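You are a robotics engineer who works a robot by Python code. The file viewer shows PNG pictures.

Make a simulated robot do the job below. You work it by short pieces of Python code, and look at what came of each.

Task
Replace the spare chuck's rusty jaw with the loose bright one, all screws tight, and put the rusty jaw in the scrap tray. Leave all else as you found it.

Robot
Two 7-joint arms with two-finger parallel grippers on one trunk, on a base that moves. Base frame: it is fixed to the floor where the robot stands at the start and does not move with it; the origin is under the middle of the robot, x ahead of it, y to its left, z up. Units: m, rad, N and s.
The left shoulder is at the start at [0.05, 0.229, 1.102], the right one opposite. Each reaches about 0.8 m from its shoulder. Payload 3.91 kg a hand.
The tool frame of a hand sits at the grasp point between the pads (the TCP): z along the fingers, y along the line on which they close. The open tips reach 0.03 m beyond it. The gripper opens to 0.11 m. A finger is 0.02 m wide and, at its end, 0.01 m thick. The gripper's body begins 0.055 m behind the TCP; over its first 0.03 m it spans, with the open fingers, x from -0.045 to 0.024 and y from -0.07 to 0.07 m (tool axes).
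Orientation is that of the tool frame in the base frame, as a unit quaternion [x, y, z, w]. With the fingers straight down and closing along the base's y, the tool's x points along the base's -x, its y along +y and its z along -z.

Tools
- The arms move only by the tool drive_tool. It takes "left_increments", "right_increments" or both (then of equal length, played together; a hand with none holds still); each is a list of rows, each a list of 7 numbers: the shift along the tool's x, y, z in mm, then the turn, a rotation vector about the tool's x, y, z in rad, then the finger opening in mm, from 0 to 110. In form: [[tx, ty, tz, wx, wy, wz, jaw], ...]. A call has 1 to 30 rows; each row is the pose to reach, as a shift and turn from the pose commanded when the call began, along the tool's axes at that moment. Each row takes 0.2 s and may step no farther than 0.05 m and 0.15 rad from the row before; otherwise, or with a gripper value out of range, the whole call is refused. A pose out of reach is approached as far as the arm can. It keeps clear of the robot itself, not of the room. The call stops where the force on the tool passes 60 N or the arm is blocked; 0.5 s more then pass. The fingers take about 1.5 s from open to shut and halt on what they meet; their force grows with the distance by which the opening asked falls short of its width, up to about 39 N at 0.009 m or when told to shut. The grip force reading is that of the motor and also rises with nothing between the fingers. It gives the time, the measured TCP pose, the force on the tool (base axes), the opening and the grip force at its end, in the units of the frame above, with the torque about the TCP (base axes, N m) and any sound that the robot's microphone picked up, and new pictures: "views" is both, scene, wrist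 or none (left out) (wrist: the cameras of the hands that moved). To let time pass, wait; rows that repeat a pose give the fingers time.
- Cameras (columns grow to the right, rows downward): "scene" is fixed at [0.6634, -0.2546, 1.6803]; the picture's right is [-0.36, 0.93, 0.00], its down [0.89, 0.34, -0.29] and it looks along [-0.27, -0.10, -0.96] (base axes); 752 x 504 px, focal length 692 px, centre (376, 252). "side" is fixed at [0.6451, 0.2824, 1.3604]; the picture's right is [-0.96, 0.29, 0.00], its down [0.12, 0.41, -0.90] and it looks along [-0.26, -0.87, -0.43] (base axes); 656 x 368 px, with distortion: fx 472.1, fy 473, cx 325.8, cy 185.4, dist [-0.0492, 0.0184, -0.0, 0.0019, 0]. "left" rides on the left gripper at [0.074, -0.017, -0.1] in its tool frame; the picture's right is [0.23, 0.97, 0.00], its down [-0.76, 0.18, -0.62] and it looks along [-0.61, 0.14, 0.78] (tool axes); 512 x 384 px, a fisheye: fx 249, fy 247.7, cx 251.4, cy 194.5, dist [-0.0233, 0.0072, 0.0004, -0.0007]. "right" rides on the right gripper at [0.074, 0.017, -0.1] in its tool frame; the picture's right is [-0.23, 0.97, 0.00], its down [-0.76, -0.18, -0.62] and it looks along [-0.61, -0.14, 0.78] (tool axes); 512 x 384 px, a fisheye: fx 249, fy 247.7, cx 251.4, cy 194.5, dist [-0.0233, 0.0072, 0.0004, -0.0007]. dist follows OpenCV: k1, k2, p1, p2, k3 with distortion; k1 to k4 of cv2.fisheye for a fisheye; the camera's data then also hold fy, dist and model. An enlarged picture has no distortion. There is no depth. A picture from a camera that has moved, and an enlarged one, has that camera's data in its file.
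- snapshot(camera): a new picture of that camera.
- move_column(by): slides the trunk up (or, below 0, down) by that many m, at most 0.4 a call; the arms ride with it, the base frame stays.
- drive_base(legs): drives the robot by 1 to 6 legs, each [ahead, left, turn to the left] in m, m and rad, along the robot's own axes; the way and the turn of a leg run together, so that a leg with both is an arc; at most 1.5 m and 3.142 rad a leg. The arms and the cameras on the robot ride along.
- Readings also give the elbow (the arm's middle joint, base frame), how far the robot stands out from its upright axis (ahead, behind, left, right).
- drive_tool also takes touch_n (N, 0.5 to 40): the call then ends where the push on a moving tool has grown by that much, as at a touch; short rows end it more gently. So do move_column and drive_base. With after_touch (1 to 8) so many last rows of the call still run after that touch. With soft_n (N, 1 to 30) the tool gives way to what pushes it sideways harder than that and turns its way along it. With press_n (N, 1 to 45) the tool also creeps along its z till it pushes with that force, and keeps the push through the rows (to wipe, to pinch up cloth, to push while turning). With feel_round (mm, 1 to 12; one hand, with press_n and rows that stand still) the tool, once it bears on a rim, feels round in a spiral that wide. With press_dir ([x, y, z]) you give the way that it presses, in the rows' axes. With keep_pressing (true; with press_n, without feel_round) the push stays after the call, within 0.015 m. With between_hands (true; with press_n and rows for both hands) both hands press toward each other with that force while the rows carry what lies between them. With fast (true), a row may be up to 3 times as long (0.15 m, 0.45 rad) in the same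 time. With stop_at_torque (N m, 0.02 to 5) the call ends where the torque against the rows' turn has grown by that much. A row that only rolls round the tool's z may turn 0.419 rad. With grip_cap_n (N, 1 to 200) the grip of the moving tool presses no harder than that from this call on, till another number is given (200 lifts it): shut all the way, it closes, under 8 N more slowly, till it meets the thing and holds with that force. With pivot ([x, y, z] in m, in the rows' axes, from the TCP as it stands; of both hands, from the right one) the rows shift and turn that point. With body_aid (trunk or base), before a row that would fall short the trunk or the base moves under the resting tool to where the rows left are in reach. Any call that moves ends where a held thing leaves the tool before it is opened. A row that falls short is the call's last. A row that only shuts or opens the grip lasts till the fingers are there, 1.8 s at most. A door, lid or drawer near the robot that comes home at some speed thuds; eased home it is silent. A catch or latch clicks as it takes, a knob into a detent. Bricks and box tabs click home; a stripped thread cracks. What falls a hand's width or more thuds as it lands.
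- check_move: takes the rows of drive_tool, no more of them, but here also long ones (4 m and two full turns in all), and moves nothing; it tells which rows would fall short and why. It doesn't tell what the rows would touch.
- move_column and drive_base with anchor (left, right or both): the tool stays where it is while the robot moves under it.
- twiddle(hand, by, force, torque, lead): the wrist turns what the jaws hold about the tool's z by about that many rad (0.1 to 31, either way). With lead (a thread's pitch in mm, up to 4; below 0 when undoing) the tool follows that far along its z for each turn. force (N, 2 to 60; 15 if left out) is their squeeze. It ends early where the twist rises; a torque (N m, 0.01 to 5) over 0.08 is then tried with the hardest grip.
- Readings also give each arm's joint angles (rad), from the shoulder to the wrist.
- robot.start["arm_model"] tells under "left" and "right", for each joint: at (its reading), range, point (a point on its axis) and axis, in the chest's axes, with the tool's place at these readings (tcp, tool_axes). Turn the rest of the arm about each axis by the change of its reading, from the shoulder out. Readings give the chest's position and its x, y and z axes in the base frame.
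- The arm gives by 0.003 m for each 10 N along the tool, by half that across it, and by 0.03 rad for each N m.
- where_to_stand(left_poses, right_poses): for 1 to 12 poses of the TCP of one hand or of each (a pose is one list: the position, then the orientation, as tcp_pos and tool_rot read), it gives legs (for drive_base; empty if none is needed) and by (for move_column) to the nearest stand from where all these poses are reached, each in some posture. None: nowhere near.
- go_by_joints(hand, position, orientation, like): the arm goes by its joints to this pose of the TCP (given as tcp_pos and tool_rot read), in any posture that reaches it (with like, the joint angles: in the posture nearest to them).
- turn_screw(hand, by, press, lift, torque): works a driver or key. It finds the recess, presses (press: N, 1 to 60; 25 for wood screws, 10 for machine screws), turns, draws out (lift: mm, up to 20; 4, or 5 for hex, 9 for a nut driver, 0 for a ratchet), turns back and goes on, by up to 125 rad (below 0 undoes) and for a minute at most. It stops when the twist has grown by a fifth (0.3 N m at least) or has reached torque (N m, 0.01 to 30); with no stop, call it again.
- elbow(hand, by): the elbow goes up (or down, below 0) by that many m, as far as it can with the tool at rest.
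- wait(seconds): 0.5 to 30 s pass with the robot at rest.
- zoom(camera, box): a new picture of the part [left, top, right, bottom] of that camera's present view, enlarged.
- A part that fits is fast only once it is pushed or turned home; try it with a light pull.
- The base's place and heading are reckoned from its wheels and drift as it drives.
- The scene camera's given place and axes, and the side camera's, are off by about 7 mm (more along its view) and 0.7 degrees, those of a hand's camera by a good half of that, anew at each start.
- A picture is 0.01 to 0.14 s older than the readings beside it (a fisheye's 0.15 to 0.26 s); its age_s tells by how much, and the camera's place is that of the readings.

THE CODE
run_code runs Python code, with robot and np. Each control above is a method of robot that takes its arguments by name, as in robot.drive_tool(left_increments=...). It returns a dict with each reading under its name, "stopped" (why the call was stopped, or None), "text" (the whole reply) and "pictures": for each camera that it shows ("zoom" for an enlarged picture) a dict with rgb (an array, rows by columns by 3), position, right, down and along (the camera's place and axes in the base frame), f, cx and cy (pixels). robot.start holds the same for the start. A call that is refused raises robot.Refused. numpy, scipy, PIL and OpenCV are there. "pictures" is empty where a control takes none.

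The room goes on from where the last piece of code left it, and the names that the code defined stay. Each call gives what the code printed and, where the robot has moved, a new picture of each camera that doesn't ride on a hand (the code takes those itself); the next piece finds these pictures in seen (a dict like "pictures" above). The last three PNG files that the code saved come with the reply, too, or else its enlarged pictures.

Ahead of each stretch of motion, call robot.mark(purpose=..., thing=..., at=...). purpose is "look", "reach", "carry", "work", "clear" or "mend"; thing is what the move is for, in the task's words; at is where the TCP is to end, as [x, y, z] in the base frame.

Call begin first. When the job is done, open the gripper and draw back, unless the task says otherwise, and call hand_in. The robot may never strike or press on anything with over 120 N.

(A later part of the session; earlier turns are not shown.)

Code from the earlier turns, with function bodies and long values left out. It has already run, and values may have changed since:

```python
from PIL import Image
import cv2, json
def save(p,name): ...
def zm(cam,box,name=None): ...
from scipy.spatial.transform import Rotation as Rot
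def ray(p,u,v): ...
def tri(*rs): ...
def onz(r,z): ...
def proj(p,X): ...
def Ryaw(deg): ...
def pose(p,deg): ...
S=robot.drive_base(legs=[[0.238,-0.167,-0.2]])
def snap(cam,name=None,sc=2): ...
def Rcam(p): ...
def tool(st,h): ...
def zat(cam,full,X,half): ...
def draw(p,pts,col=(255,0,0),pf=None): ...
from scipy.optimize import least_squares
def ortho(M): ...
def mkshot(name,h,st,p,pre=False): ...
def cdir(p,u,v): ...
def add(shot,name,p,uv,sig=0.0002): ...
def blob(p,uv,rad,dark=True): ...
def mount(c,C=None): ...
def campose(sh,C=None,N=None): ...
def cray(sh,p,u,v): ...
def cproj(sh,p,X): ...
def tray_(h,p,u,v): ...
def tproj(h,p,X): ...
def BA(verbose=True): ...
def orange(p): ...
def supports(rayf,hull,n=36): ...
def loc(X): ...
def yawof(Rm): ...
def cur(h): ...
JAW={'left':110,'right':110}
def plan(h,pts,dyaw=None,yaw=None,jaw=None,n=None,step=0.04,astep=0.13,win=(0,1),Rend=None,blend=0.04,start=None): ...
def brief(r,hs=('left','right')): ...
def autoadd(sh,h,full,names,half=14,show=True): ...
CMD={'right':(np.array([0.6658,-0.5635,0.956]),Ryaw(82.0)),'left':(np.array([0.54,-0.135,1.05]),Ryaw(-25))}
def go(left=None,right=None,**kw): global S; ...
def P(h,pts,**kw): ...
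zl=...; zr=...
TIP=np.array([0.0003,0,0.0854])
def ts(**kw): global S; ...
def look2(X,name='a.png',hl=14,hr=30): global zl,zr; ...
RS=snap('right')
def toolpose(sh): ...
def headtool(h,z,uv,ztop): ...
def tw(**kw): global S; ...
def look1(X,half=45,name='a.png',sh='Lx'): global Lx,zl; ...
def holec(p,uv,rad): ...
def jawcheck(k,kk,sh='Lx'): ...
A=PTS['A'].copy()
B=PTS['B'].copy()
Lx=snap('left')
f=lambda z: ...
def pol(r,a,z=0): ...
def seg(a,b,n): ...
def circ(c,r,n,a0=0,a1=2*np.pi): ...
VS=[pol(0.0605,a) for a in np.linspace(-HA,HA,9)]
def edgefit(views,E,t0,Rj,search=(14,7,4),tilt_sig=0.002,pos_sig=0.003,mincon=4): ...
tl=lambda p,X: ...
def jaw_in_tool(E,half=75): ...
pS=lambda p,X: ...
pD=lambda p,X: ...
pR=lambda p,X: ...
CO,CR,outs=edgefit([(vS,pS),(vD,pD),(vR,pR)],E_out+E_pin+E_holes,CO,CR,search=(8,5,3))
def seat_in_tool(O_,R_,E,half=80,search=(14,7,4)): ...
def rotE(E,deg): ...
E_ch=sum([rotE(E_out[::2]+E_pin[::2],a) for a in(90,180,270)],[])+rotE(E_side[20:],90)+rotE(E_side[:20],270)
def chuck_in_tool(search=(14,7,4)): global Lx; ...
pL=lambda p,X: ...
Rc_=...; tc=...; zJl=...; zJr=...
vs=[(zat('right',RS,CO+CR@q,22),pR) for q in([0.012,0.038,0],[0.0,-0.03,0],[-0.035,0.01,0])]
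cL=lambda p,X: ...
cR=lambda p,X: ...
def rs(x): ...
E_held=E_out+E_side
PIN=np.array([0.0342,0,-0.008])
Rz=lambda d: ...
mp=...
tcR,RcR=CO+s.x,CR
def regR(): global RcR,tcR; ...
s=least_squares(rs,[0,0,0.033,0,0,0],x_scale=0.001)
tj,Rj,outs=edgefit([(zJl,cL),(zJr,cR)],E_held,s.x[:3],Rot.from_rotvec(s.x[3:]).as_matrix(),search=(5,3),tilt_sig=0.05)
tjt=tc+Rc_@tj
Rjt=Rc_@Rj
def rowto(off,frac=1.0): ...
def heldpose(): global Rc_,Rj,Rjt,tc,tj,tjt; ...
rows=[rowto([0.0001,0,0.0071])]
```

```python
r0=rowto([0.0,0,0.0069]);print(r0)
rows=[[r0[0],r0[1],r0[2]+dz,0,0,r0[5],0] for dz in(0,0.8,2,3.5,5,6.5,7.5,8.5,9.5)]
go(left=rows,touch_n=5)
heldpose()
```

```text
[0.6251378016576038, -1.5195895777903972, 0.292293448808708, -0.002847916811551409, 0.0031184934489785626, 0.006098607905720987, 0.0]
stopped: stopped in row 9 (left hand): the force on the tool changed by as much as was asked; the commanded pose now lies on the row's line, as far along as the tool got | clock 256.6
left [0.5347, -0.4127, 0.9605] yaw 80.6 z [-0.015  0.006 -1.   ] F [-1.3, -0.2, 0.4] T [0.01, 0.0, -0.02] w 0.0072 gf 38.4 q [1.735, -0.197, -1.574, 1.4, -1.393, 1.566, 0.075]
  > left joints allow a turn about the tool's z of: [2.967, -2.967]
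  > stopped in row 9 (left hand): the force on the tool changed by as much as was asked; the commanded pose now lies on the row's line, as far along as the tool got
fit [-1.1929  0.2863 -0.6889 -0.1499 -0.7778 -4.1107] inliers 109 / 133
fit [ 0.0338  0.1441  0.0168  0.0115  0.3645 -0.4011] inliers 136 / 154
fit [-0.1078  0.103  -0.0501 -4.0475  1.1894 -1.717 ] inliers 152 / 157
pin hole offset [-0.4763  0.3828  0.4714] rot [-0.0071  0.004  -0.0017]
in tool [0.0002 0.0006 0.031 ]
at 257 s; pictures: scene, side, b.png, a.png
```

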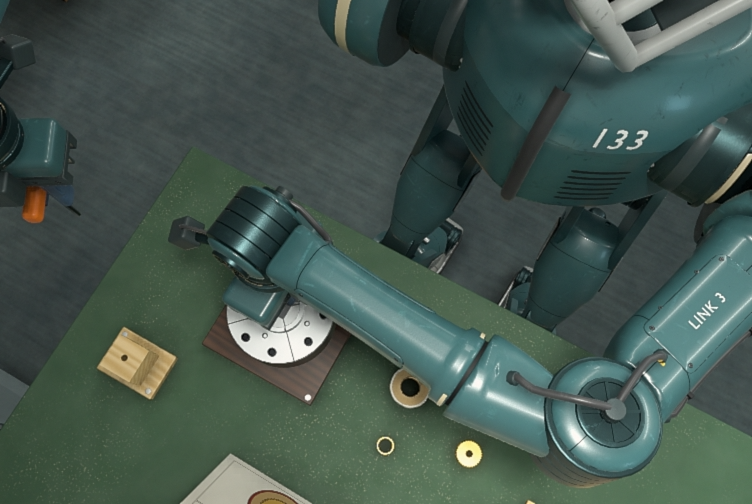

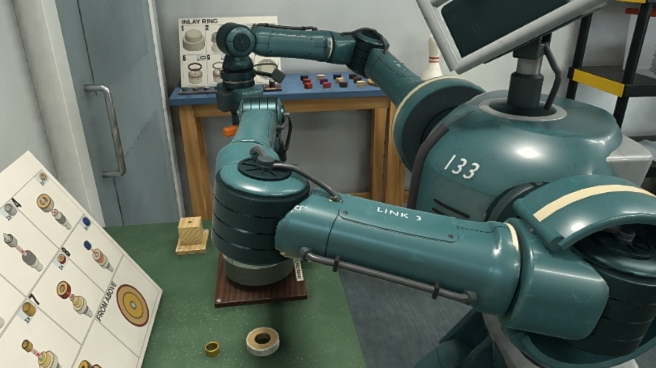

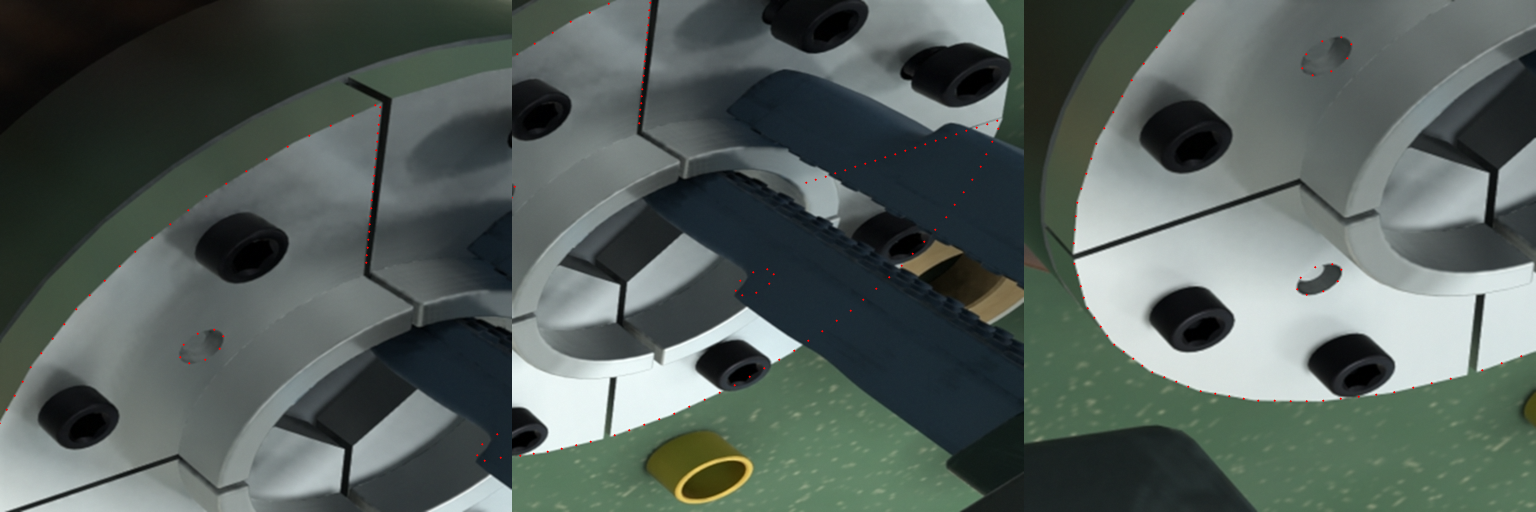

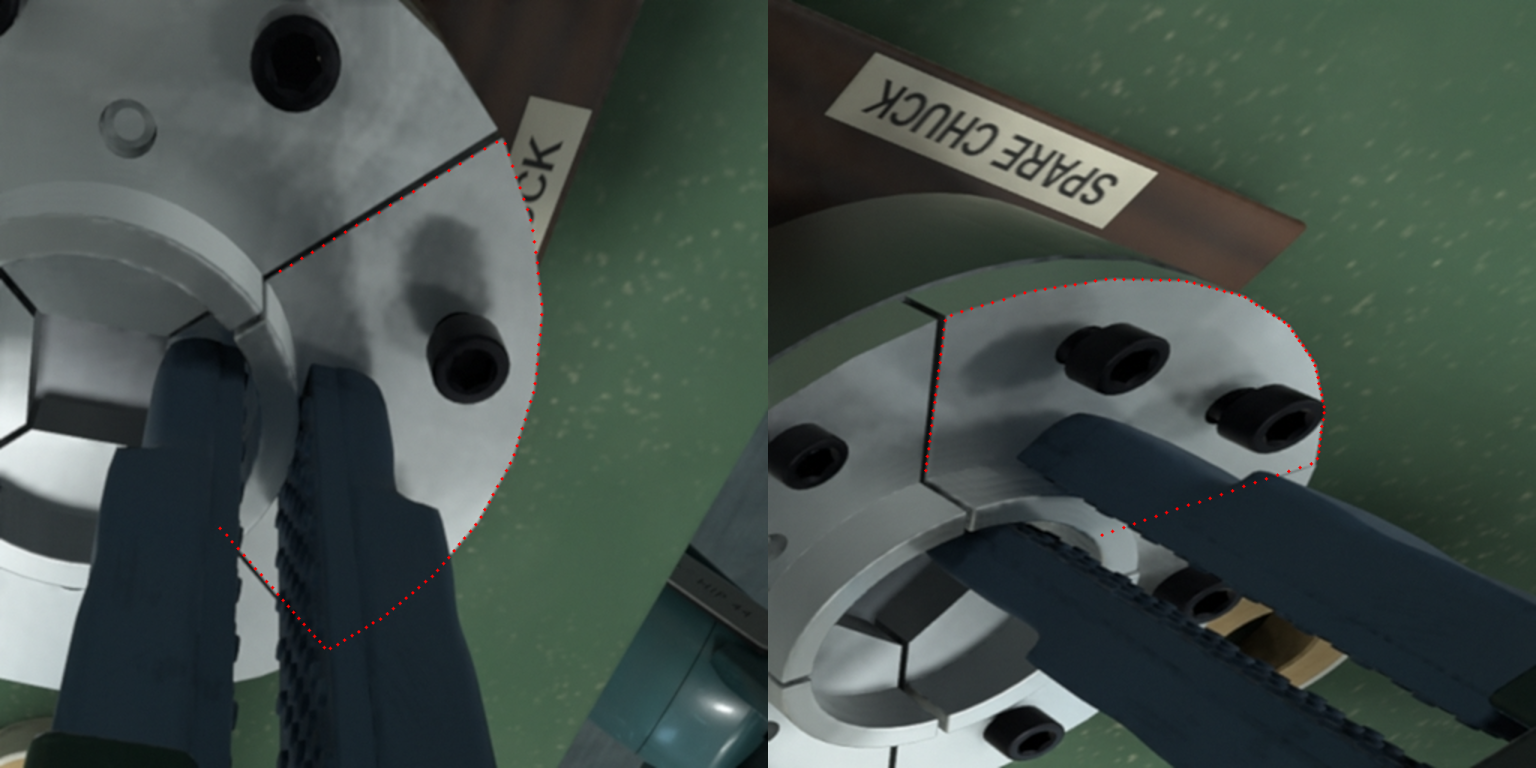

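```python
robot.mark(purpose='clear',thing='bright jaw',at=(CMD['left'][0]).tolist())
go(left=[[0,0,0,0,0,0,16]])
t0=CMD['left'][0]
robot.mark(purpose='reach',thing='first screw of the bright jaw',at=[A[0],A[1],0.964])
rows=P('left',[[t0[0],t0[1],0.985],[A[0],A[1]+0.0005,0.985],[A[0],A[1]+0.0005,0.978]],yaw=172,blend=0.008,win=(0.3,1),jaw=19,astep=0.145)
c=robot.check_move(left_increments=rows);print(len(rows),c['text'])
if 'every row' in c['text']:
    go(left=rows)
    tc,Rc_=chuck_in_tool();regR()
    look2(CO+CR@[0.044,0.004,0.006],name='c.png',hl=55,hr=22)
    print('A seat',tc+Rc_@[0.0464,0.017075,0.010],Rc_[:,2])
```

```text
stopped: None | clock 257.1
left [0.5367, -0.4128, 0.961] yaw 80.2 z [-0.011  0.004 -1.   ] F [0.7, -0.2, 0.6] T [-0.04, 0.01, -0.01] w 0.0162 gf 0.1 q [1.735, -0.199, -1.574, 1.393, -1.393, 1.567, 0.061]
  > left joints allow a turn about the tool's z of: [2.967, -2.967]
17 every row is in reach
stopped: None | clock 261.0
left [0.5108, -0.4276, 0.9772] yaw 172.0 z [ 0.002 -0.    -1.   ] F [-0.3, 0.1, 0.1] T [0.04, 0.02, 0.01] w 0.0192 gf 0.1 q [1.871, -0.262, -1.632, 1.386, -1.264, 1.491, 1.7]
  > left joints allow a turn about the tool's z of: [4.712, -1.396]
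fit [ 0.1813 -0.7845  0.1374 -1.9585 -0.8037  0.8517] inliers 120 / 134
fit [ 0.0651  0.0013 -0.1541 -0.0277  0.1354  0.0144] inliers 155 / 169
A seat [-0.0011 -0.0017  0.0391] [ 0.0036 -0.0004 -1.    ]
at 261 s; pictures: scene, side, a.png, b.png, c.png
```

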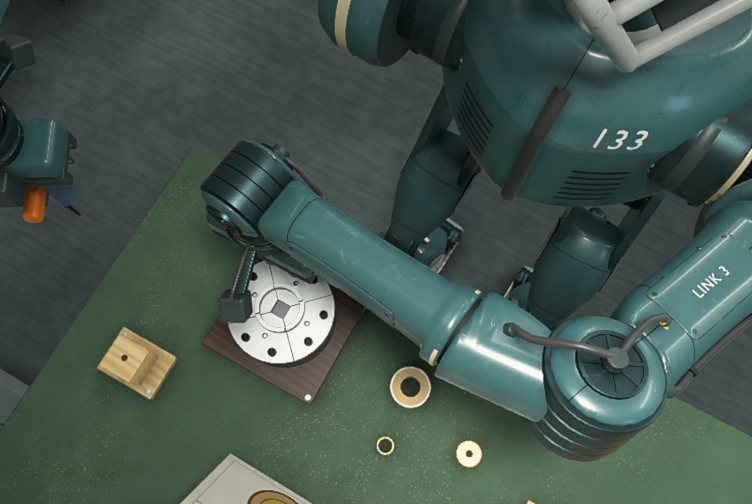

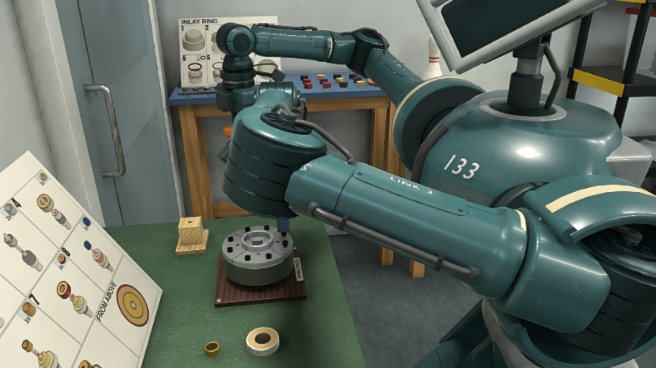

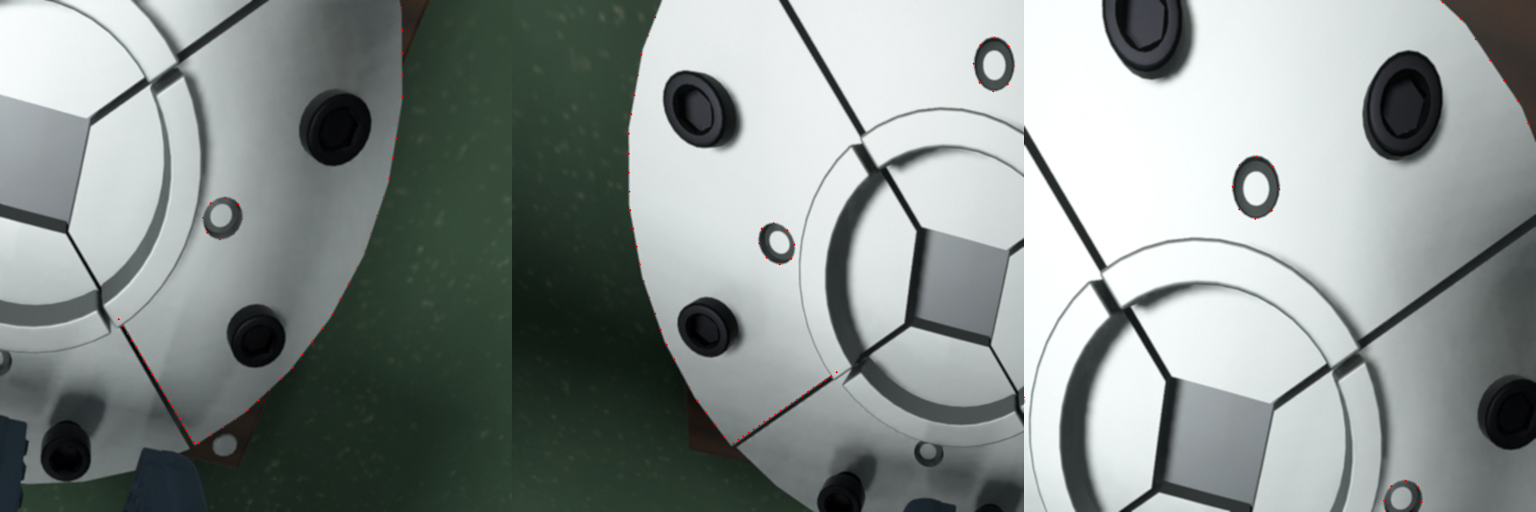

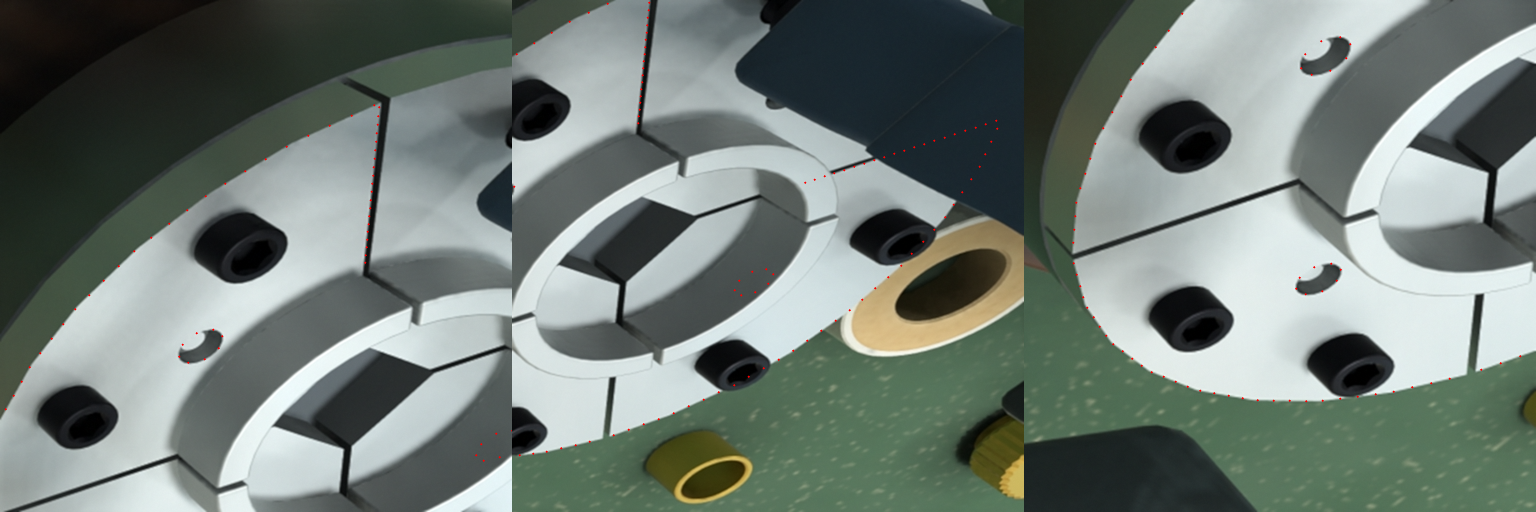

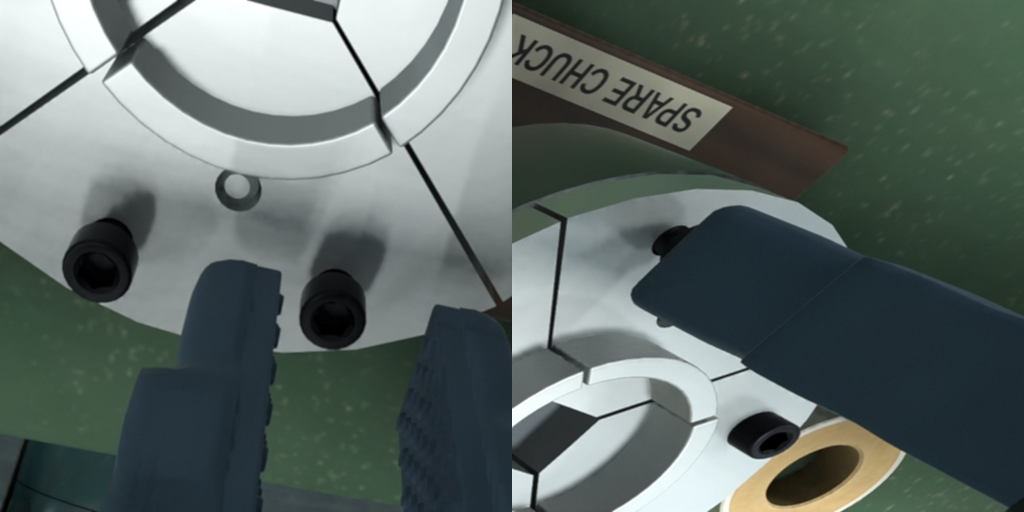

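```python
SA=np.array([0.0464,0.017075,0.010]);SB=np.array([0.0464,-0.017075,0.010])
a=tc+Rc_@SA;print(a,onz(tray_('left',zl,333,319),a[2]));b=tc+Rc_@SB;print(b,onz(tray_('left',zl,97,271),b[2]))
d=a*1000-[0,0,26.0]
go(left=[[d[0],d[1],d[2]*u,0,0,0,19] for u in(.45,.85,1)],touch_n=4)
tc,Rc_=chuck_in_tool();print(tc+Rc_@SA,Rc_[:,2])
look1(CO+CR@SA,30,name='c.png')
```

```text
[-0.0011 -0.0017  0.0391] [-0.0006 -0.0015  0.0391]
[-0.0011 -0.0358  0.0391] [-0.0008 -0.0357  0.0391]
stopped: None | clock 262.0
left [0.5092, -0.425, 0.9639] yaw 171.6 z [ 0.002 -0.    -1.   ] F [0.1, 1.2, 0.3] T [0.03, 0.02, 0.0] w 0.0192 gf 0.1 q [1.85, -0.258, -1.655, 1.405, -1.281, 1.466, 1.707]
  > left joints allow a turn about the tool's z of: [4.712, -1.396]
fit [-0.5967 -1.0134 -0.1922 -0.8952 -0.7614 -3.1928] inliers 108 / 120
[-0.0007  0.0002  0.0264] [ 0.0042 -0.0011 -1.    ]
at 262 s; pictures: scene, side, a.png, c.png
```

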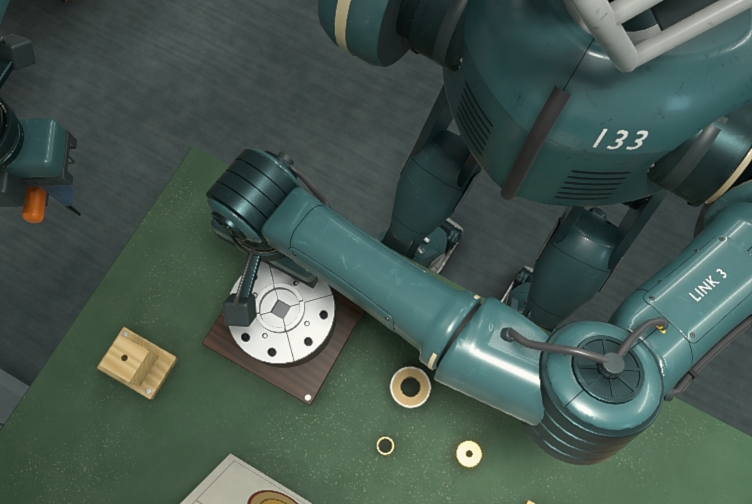

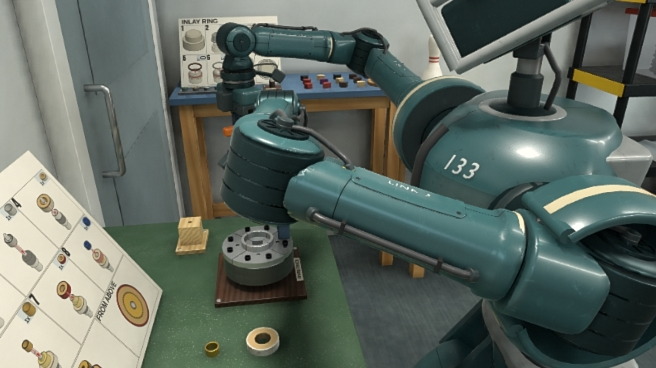

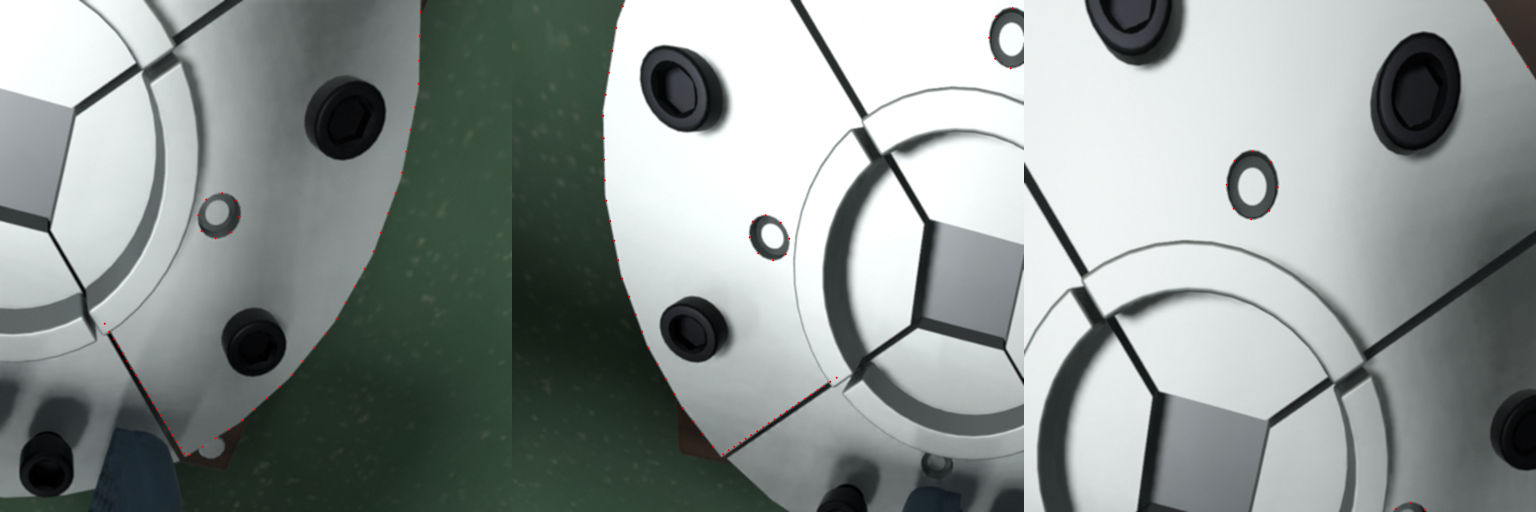

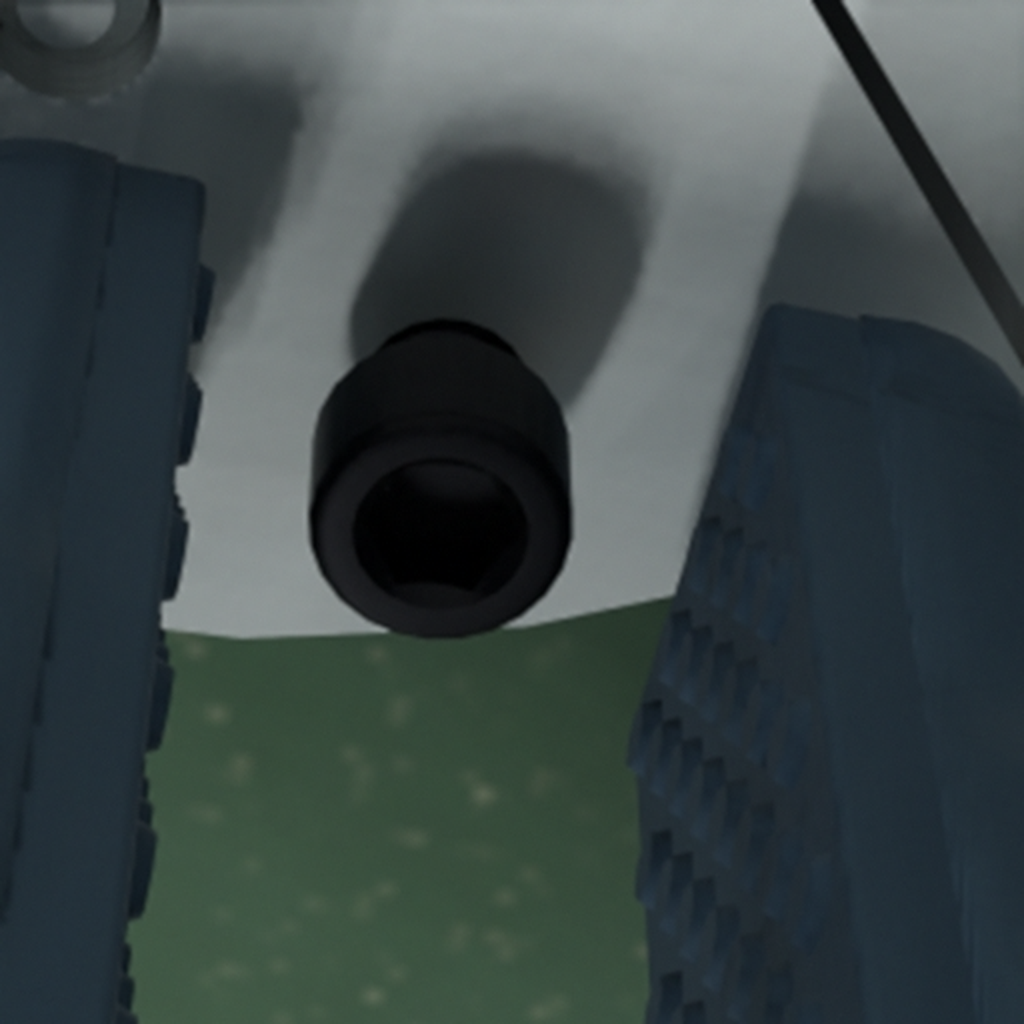

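```python
print(onz(tray_('left',zl,220.3,264),0.0264))
robot.mark(purpose='work',thing='first screw of the bright jaw',at=[A[0],A[1],0.960])
tw(by=23,lead=1,force=15)
tc,Rc_=chuck_in_tool();print(tc+Rc_@SA,Rc_[:,2])
look2(CO+CR@[0.0464,0.012,0.005],name='c.png',hl=34,hr=16)
```

```text
[-0.0003  0.0003  0.0264]
stopped: None | clock 306.5
left [0.5089, -0.4256, 0.9621] yaw -68.0 z [-0.01   0.009 -1.   ] F [-0.1, -2.2, 0.2] T [-0.01, -0.01, -0.04] w 0.0158 gf 0.1 q [1.674, -0.264, -1.499, 1.388, -1.468, 1.639, -2.454]
  > fingers rolled: 23.003
  > strokes: 8
fit [ 0.4427  0.561  -0.9177  0.4936 -0.263   1.7721] inliers 120 / 141
[-0.0004 -0.0002  0.0234] [ 0.0162 -0.0061 -0.9999]
at 307 s; pictures: scene, side, a.png, c.png
```

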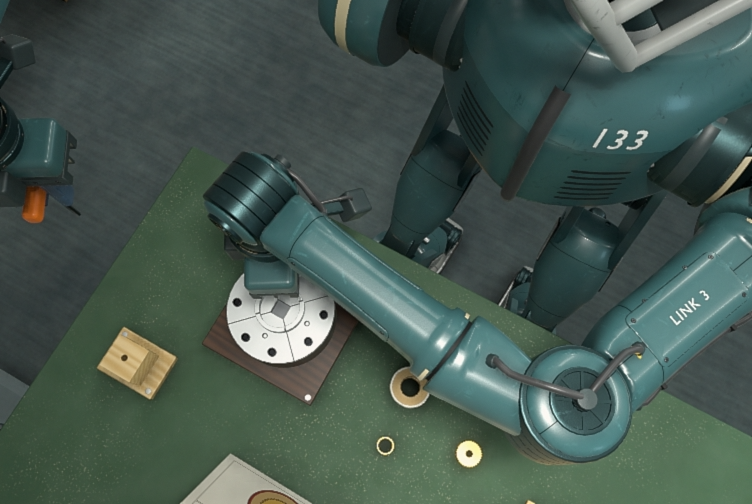

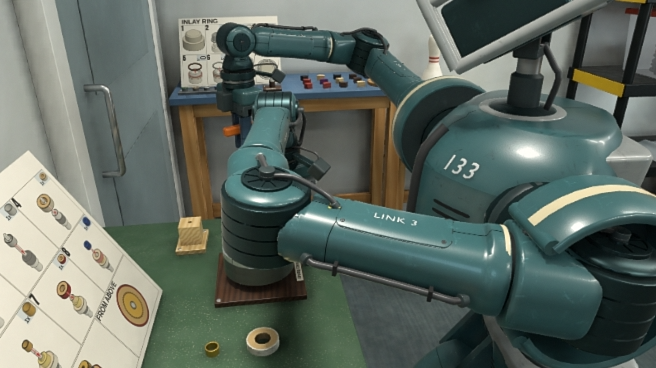

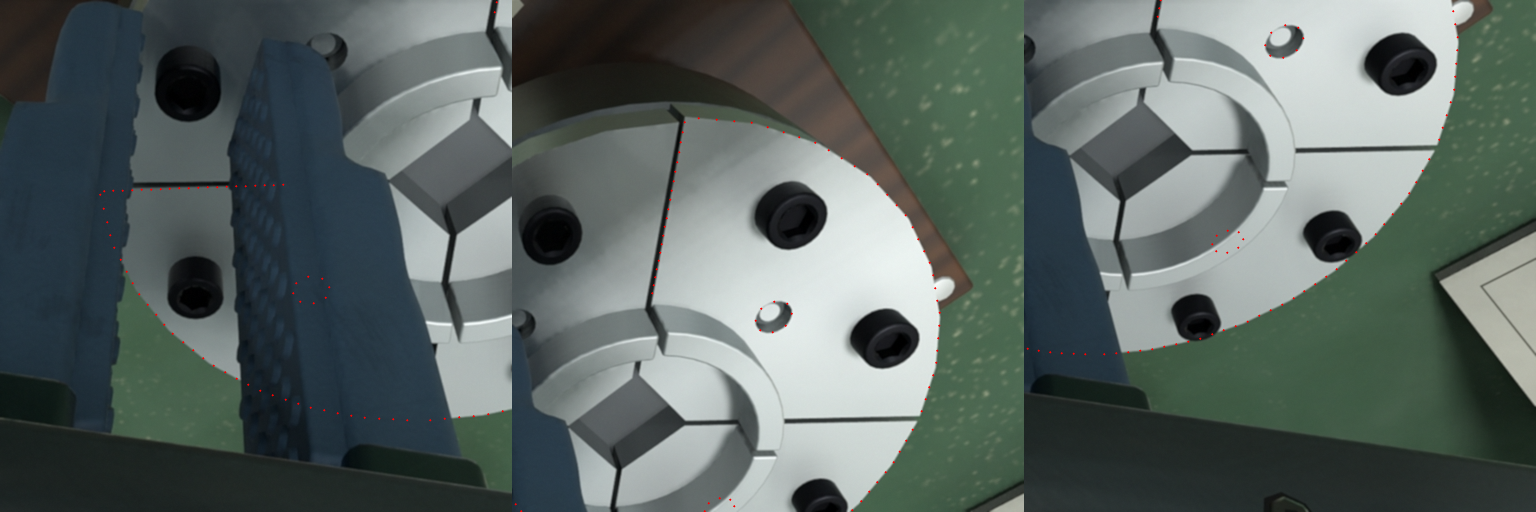

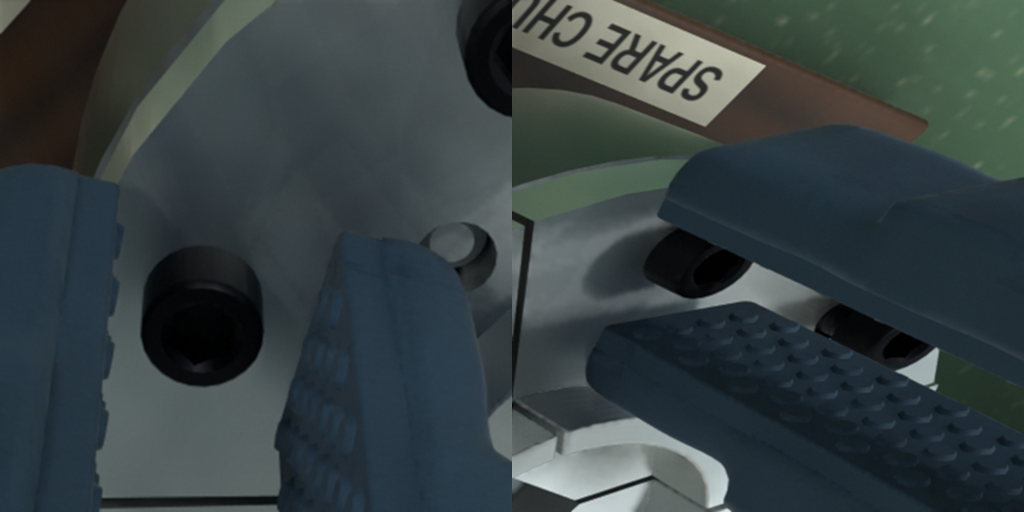

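```python
def crayL(p,u,v):
    o,d=tray_('left',p,u,v); return Rc_.T@(o-tc),Rc_.T@d
def crayR(p,u,v):
    o,d=cray('RS',p,u,v); return RcR.T@(o-tcR),RcR.T@d
regR();print('head A top',tri(crayL(zl,202,335),crayR(zr,210,266)))
t0=CMD['left'][0]
robot.mark(purpose='reach',thing='second screw of the bright jaw',at=[B[0],B[1],0.964])
Bt=np.array([0.5139,-0.3918])
rows=P('left',[[t0[0],t0[1],0.985],[*Bt,0.985],[*Bt,0.978]],yaw=112,dyaw=180,blend=0.008,win=(0.25,1),jaw=19,n=30,astep=0.145)
rows=P('left',[[t0[0],t0[1],0.984]],n=3,jaw=19);go(left=rows)
rows=P('left',[[*Bt,0.984],[*Bt,0.978]],yaw=112,dyaw=180,blend=0.005,astep=0.145)
c=robot.check_move(left_increments=rows);print(len(rows),c['text'])
if 'every row' in c['text']:
    go(left=rows)
    tc,Rc_=chuck_in_tool();b=tc+Rc_@SB;print(b,Rc_[:,2])
    look2(CO+CR@SB,name='c.png',hl=40,hr=18)
```

```text
fit [ 0.0253  0.0163 -0.0651 -0.31    0.2005 -0.4711] inliers 148 / 170
head A top (array([0.0466, 0.0169, 0.0064]), array([0.0001, 0.0001]))
stopped: None | clock 307.5
left [0.511, -0.4266, 0.983] yaw -68.0 z [-0.01   0.009 -1.   ] F [0.0, -0.1, 0.5] T [0.02, -0.01, 0.02] w 0.0189 gf 0.1 q [1.709, -0.267, -1.463, 1.374, -1.44, 1.672, -2.457]
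  > left joints allow a turn about the tool's z of: [0.524, -5.585]
23 every row is in reach
stopped: None | clock 312.6
left [0.5138, -0.3921, 0.9778] yaw 112.0 z [ 0.006 -0.002 -1.   ] F [-0.7, -0.1, 0.8] T [0.02, 0.0, 0.0] w 0.0189 gf 0.1 q [1.852, -0.145, -1.607, 1.55, -1.297, 1.501, 0.709]
  > left joints allow a turn about the tool's z of: [3.665, -2.618]
fit [-0.4211 -0.4099 -0.2467 -1.3512 -0.6385 -4.69  ] inliers 124 / 136
[ 0.0005 -0.0006  0.0396] [ 0.0022 -0.0044 -1.    ]
at 313 s; pictures: scene, side, b.png, a.png, c.png
```

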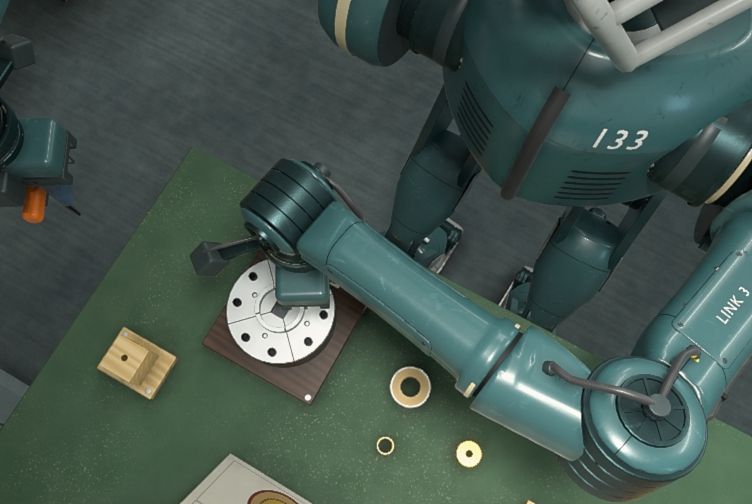

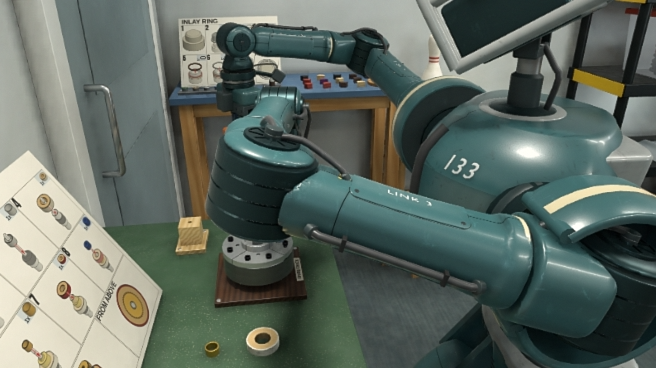

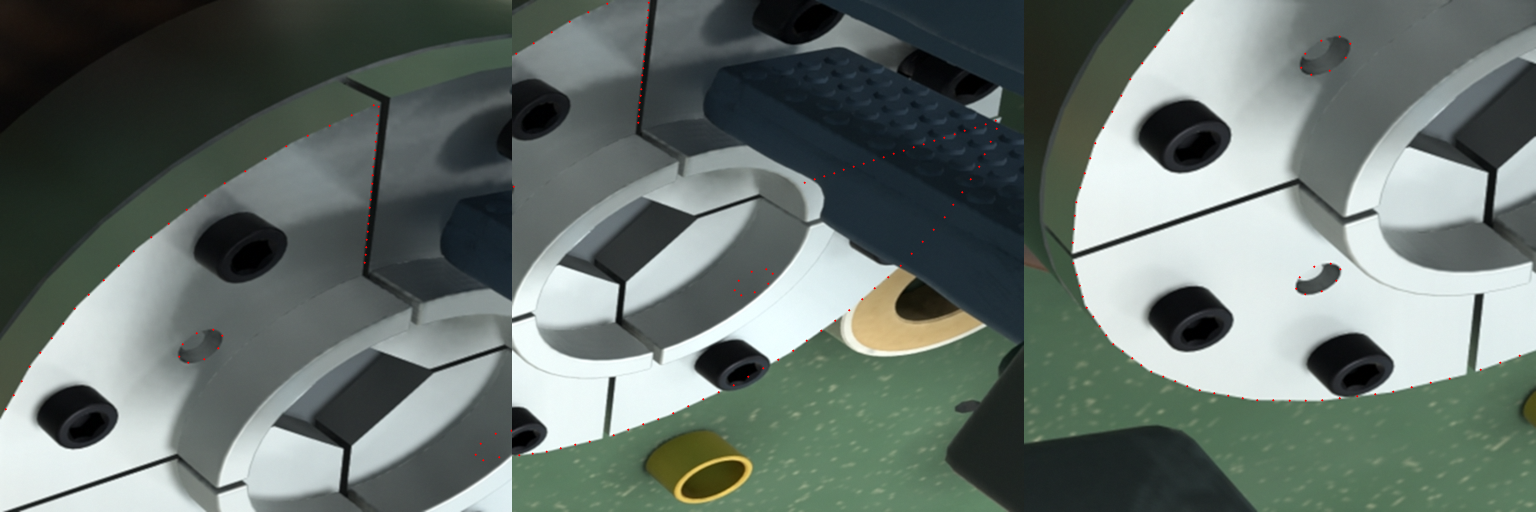

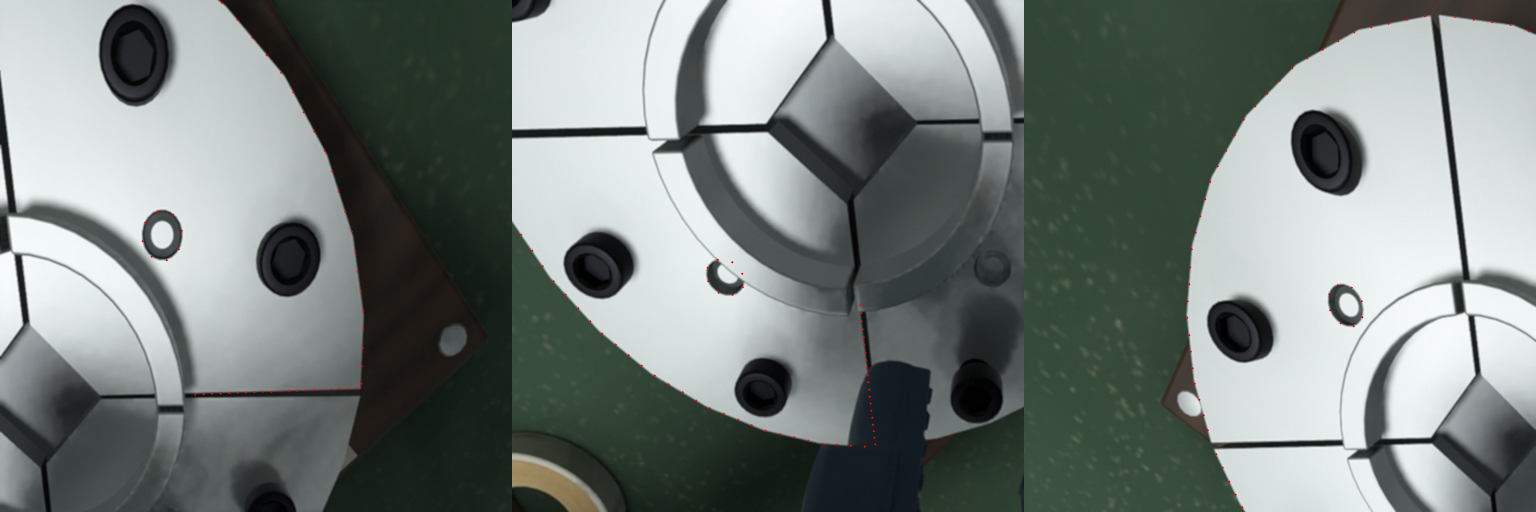

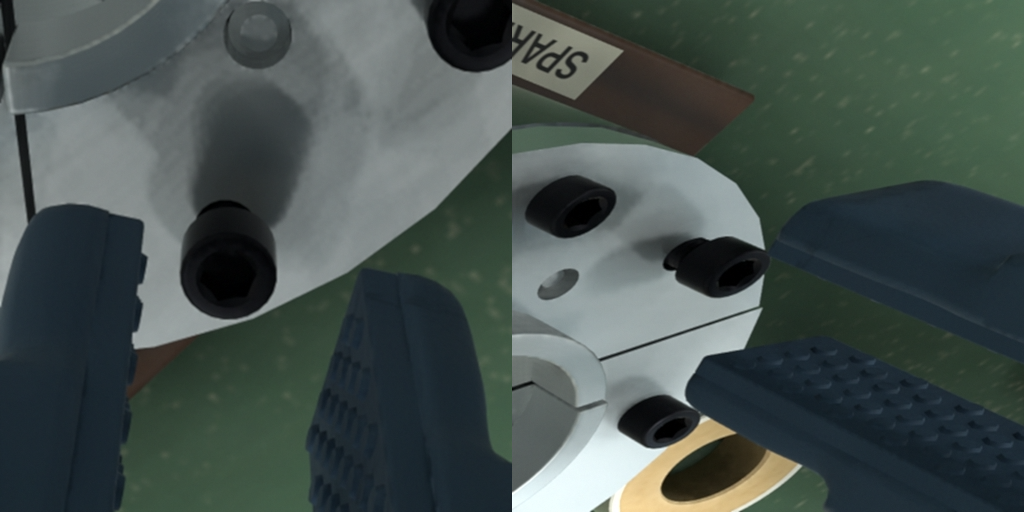

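```python
print('head B top',tri(crayL(zl,228,275),crayR(zr,224,272)))
d=b*1000-[0,0,26.0]
go(left=[[d[0],d[1],d[2]*u,0,0,0,19] for u in(.45,.85,1)],touch_n=4)
tc,Rc_=chuck_in_tool();b=tc+Rc_@SB;print(b,Rc_[:,2])
if not S['stopped'] and np.hypot(*b[:2])<0.001 and 0.024<b[2]<0.0275:
    robot.mark(purpose='work',thing='second screw of the bright jaw',at=[B[0],B[1],0.960])
    tw(by=23,lead=1,force=15)
    tc,Rc_=chuck_in_tool();print(tc+Rc_@SB,Rc_[:,2]);regR()
look2(CO+CR@[0.0464,-0.015,0.005],name='c.png',hl=34,hr=16)
```

```text
head B top (array([ 0.0466, -0.0171,  0.0091]), array([0.0002, 0.0002]))
stopped: None | clock 313.6
left [0.5143, -0.3922, 0.9643] yaw 112.2 z [ 0.005 -0.003 -1.   ] F [-0.1, -0.3, 0.7] T [0.02, 0.01, -0.03] w 0.0189 gf 0.0 q [1.831, -0.145, -1.632, 1.559, -1.318, 1.478, 0.716]
  > left joints allow a turn about the tool's z of: [3.665, -2.618]
fit [-0.5622 -0.6199 -0.1116 -0.6817 -0.9969 -2.9957] inliers 116 / 125
[ 0.0004 -0.0004  0.0263] [ 0.0038 -0.0043 -1.    ]
stopped: None | clock 361.9
left [0.5146, -0.3926, 0.9629] yaw 53.8 z [ 0.004  0.002 -1.   ] F [0.4, 1.2, 0.3] T [-0.02, 0.0, -0.01] w 0.0159 gf 0.2 q [1.723, -0.145, -1.545, 1.553, -1.422, 1.58, -0.286]
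  > fingers rolled: 23.003
  > strokes: 9
fit [-0.7393 -0.1962 -1.0465 -1.641  -0.18   -1.9559] inliers 147 / 167
[0.0006 0.0002 0.0234] [-0.0026 -0.0006 -1.    ]
fit [ 0.0438  0.096  -0.0673 -0.1325 -0.2029 -0.4565] inliers 151 / 166
at 362 s; pictures: scene, side, a.png, b.png, c.png
```

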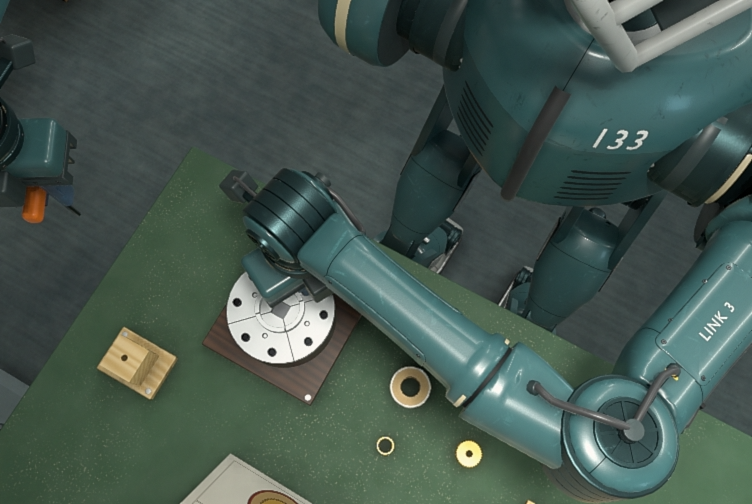

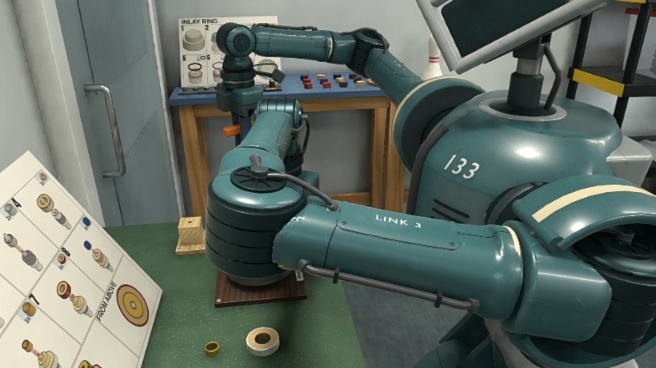

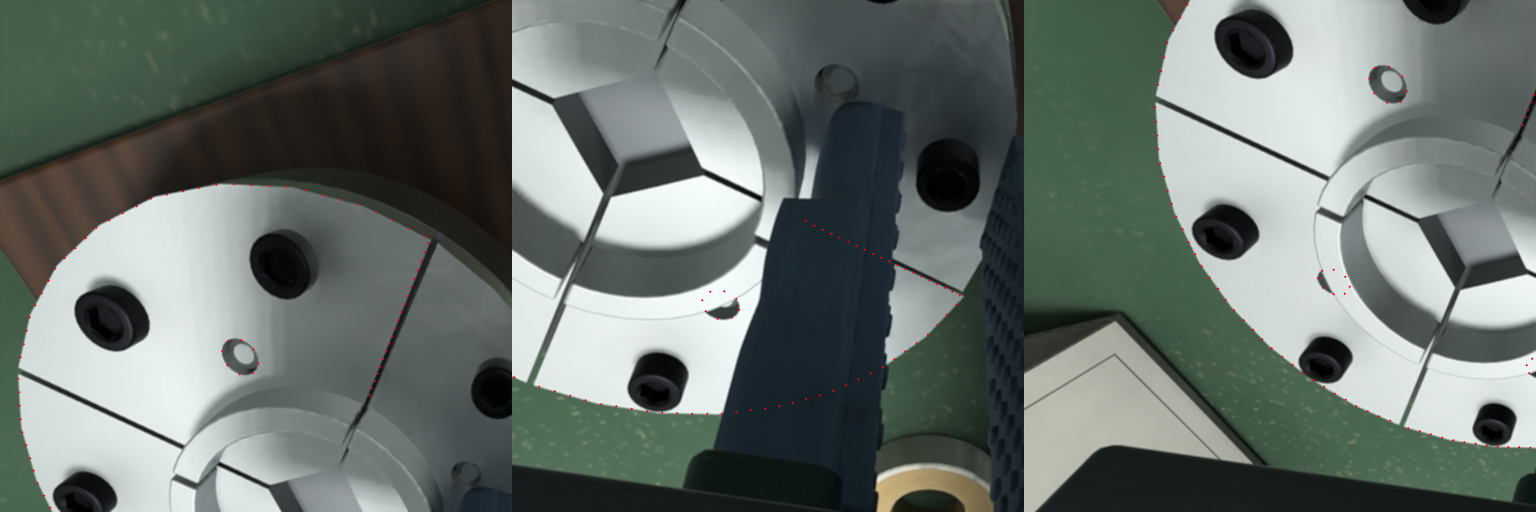

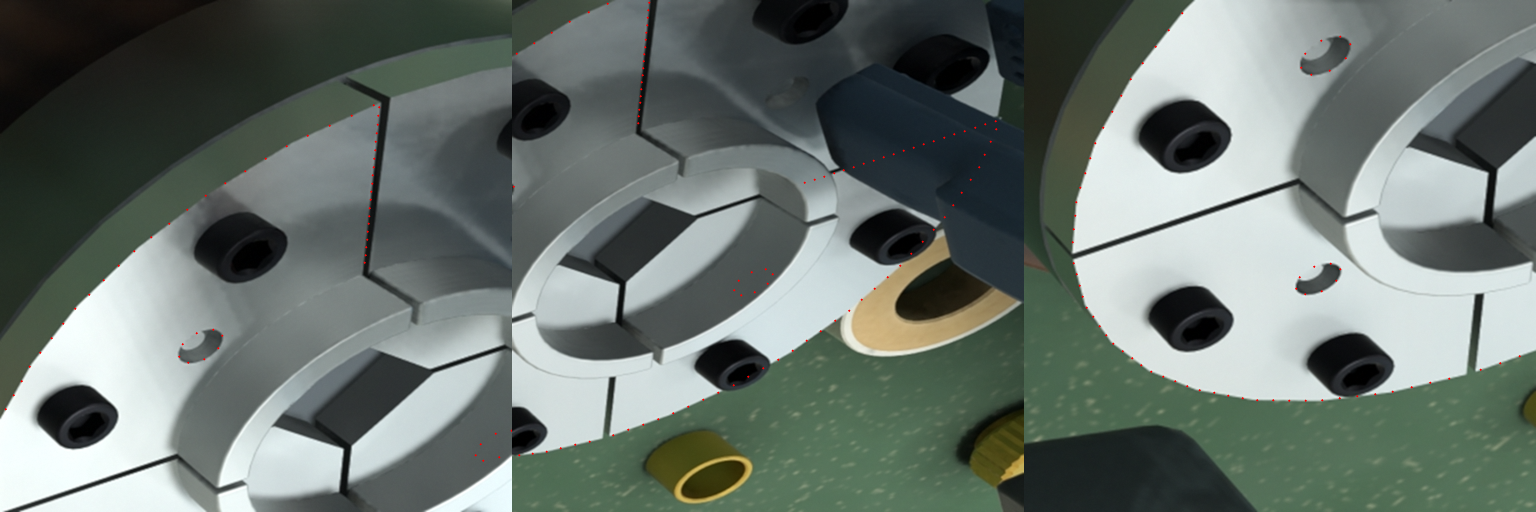

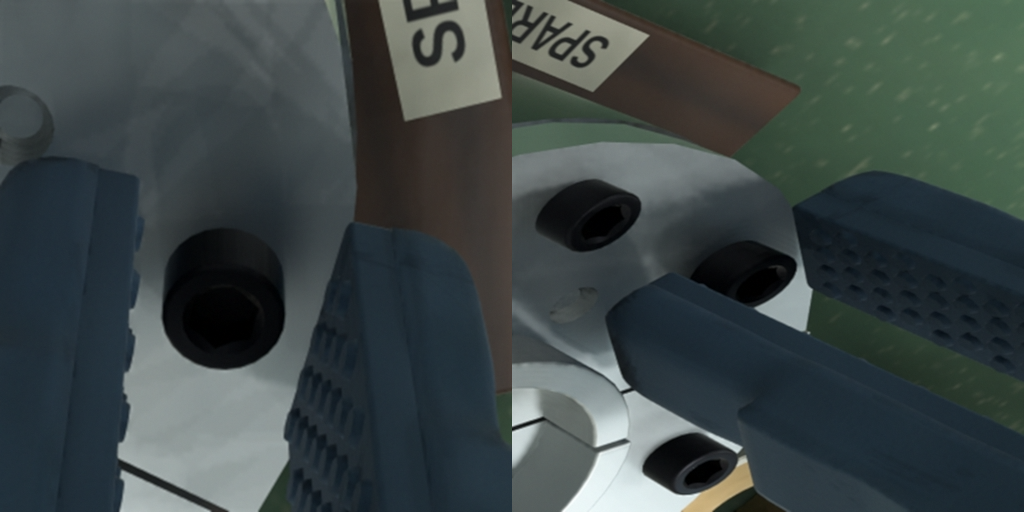

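```python
print('head B top',tri(crayL(zl,224,319),crayR(zr,249,281)))
t0=CMD['left'][0]
ll_=P('left',[t0+[0,0,0.045],[0.54,-0.135,1.05]],yaw=-25,win=(0.15,1),blend=0.02,step=0.03,jaw=60)
Ak=np.array([0.5089,-0.4262]);Bk=np.array([0.5140,-0.3924])
rr_=P('right',[[*Ak,1.048],[*Ak,1.027]],yaw=82,n=len(ll_),blend=0.02)
c=robot.check_move(left_increments=ll_,right_increments=rr_);print(len(rr_),c['text'])
for r_ in ll_[:3]: r_[6]=JAW['left']
if 'every row' in c['text']:
    robot.mark(purpose='carry',thing='hex key, to the first screw',at=[*Ak,1.025])
    go(ll_,rr_)
    look2(A+[0,0.003,0.008]);t,Rt=cur('right');print(t+Rt@TIP)
```

```text
head B top (array([ 0.0466, -0.0173,  0.0058]), array([0.0003, 0.0003]))
14 every row is in reach
stopped: None | clock 365.3
left [0.5397, -0.1337, 1.0474] yaw -25.0 z [ 0.001 -0.004 -1.   ] F [-0.9, 0.5, 0.8] T [0.0, 0.0, 0.0] w 0.0612 gf 0.0 q [1.827, 0.705, -1.306, 2.232, -1.145, 1.775, -1.766]
right [0.5081, -0.4267, 1.0278] yaw 82.0 z [ 0.003 -0.    -1.   ] F [0.0, 0.4, -1.3] T [0.01, 0.01, 0.01] w 0.0152 gf 39.7 q [-0.829, 2.304, 1.183, 2.203, 2.068, -1.452, -0.407]
  > left joints allow a turn about the tool's z of: [1.222, -5.411]
  > right joints allow a turn about the tool's z of: [3.665, -2.618]
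[ 0.5082 -0.4264  0.9426]
at 365 s; pictures: scene, side, a.png
```

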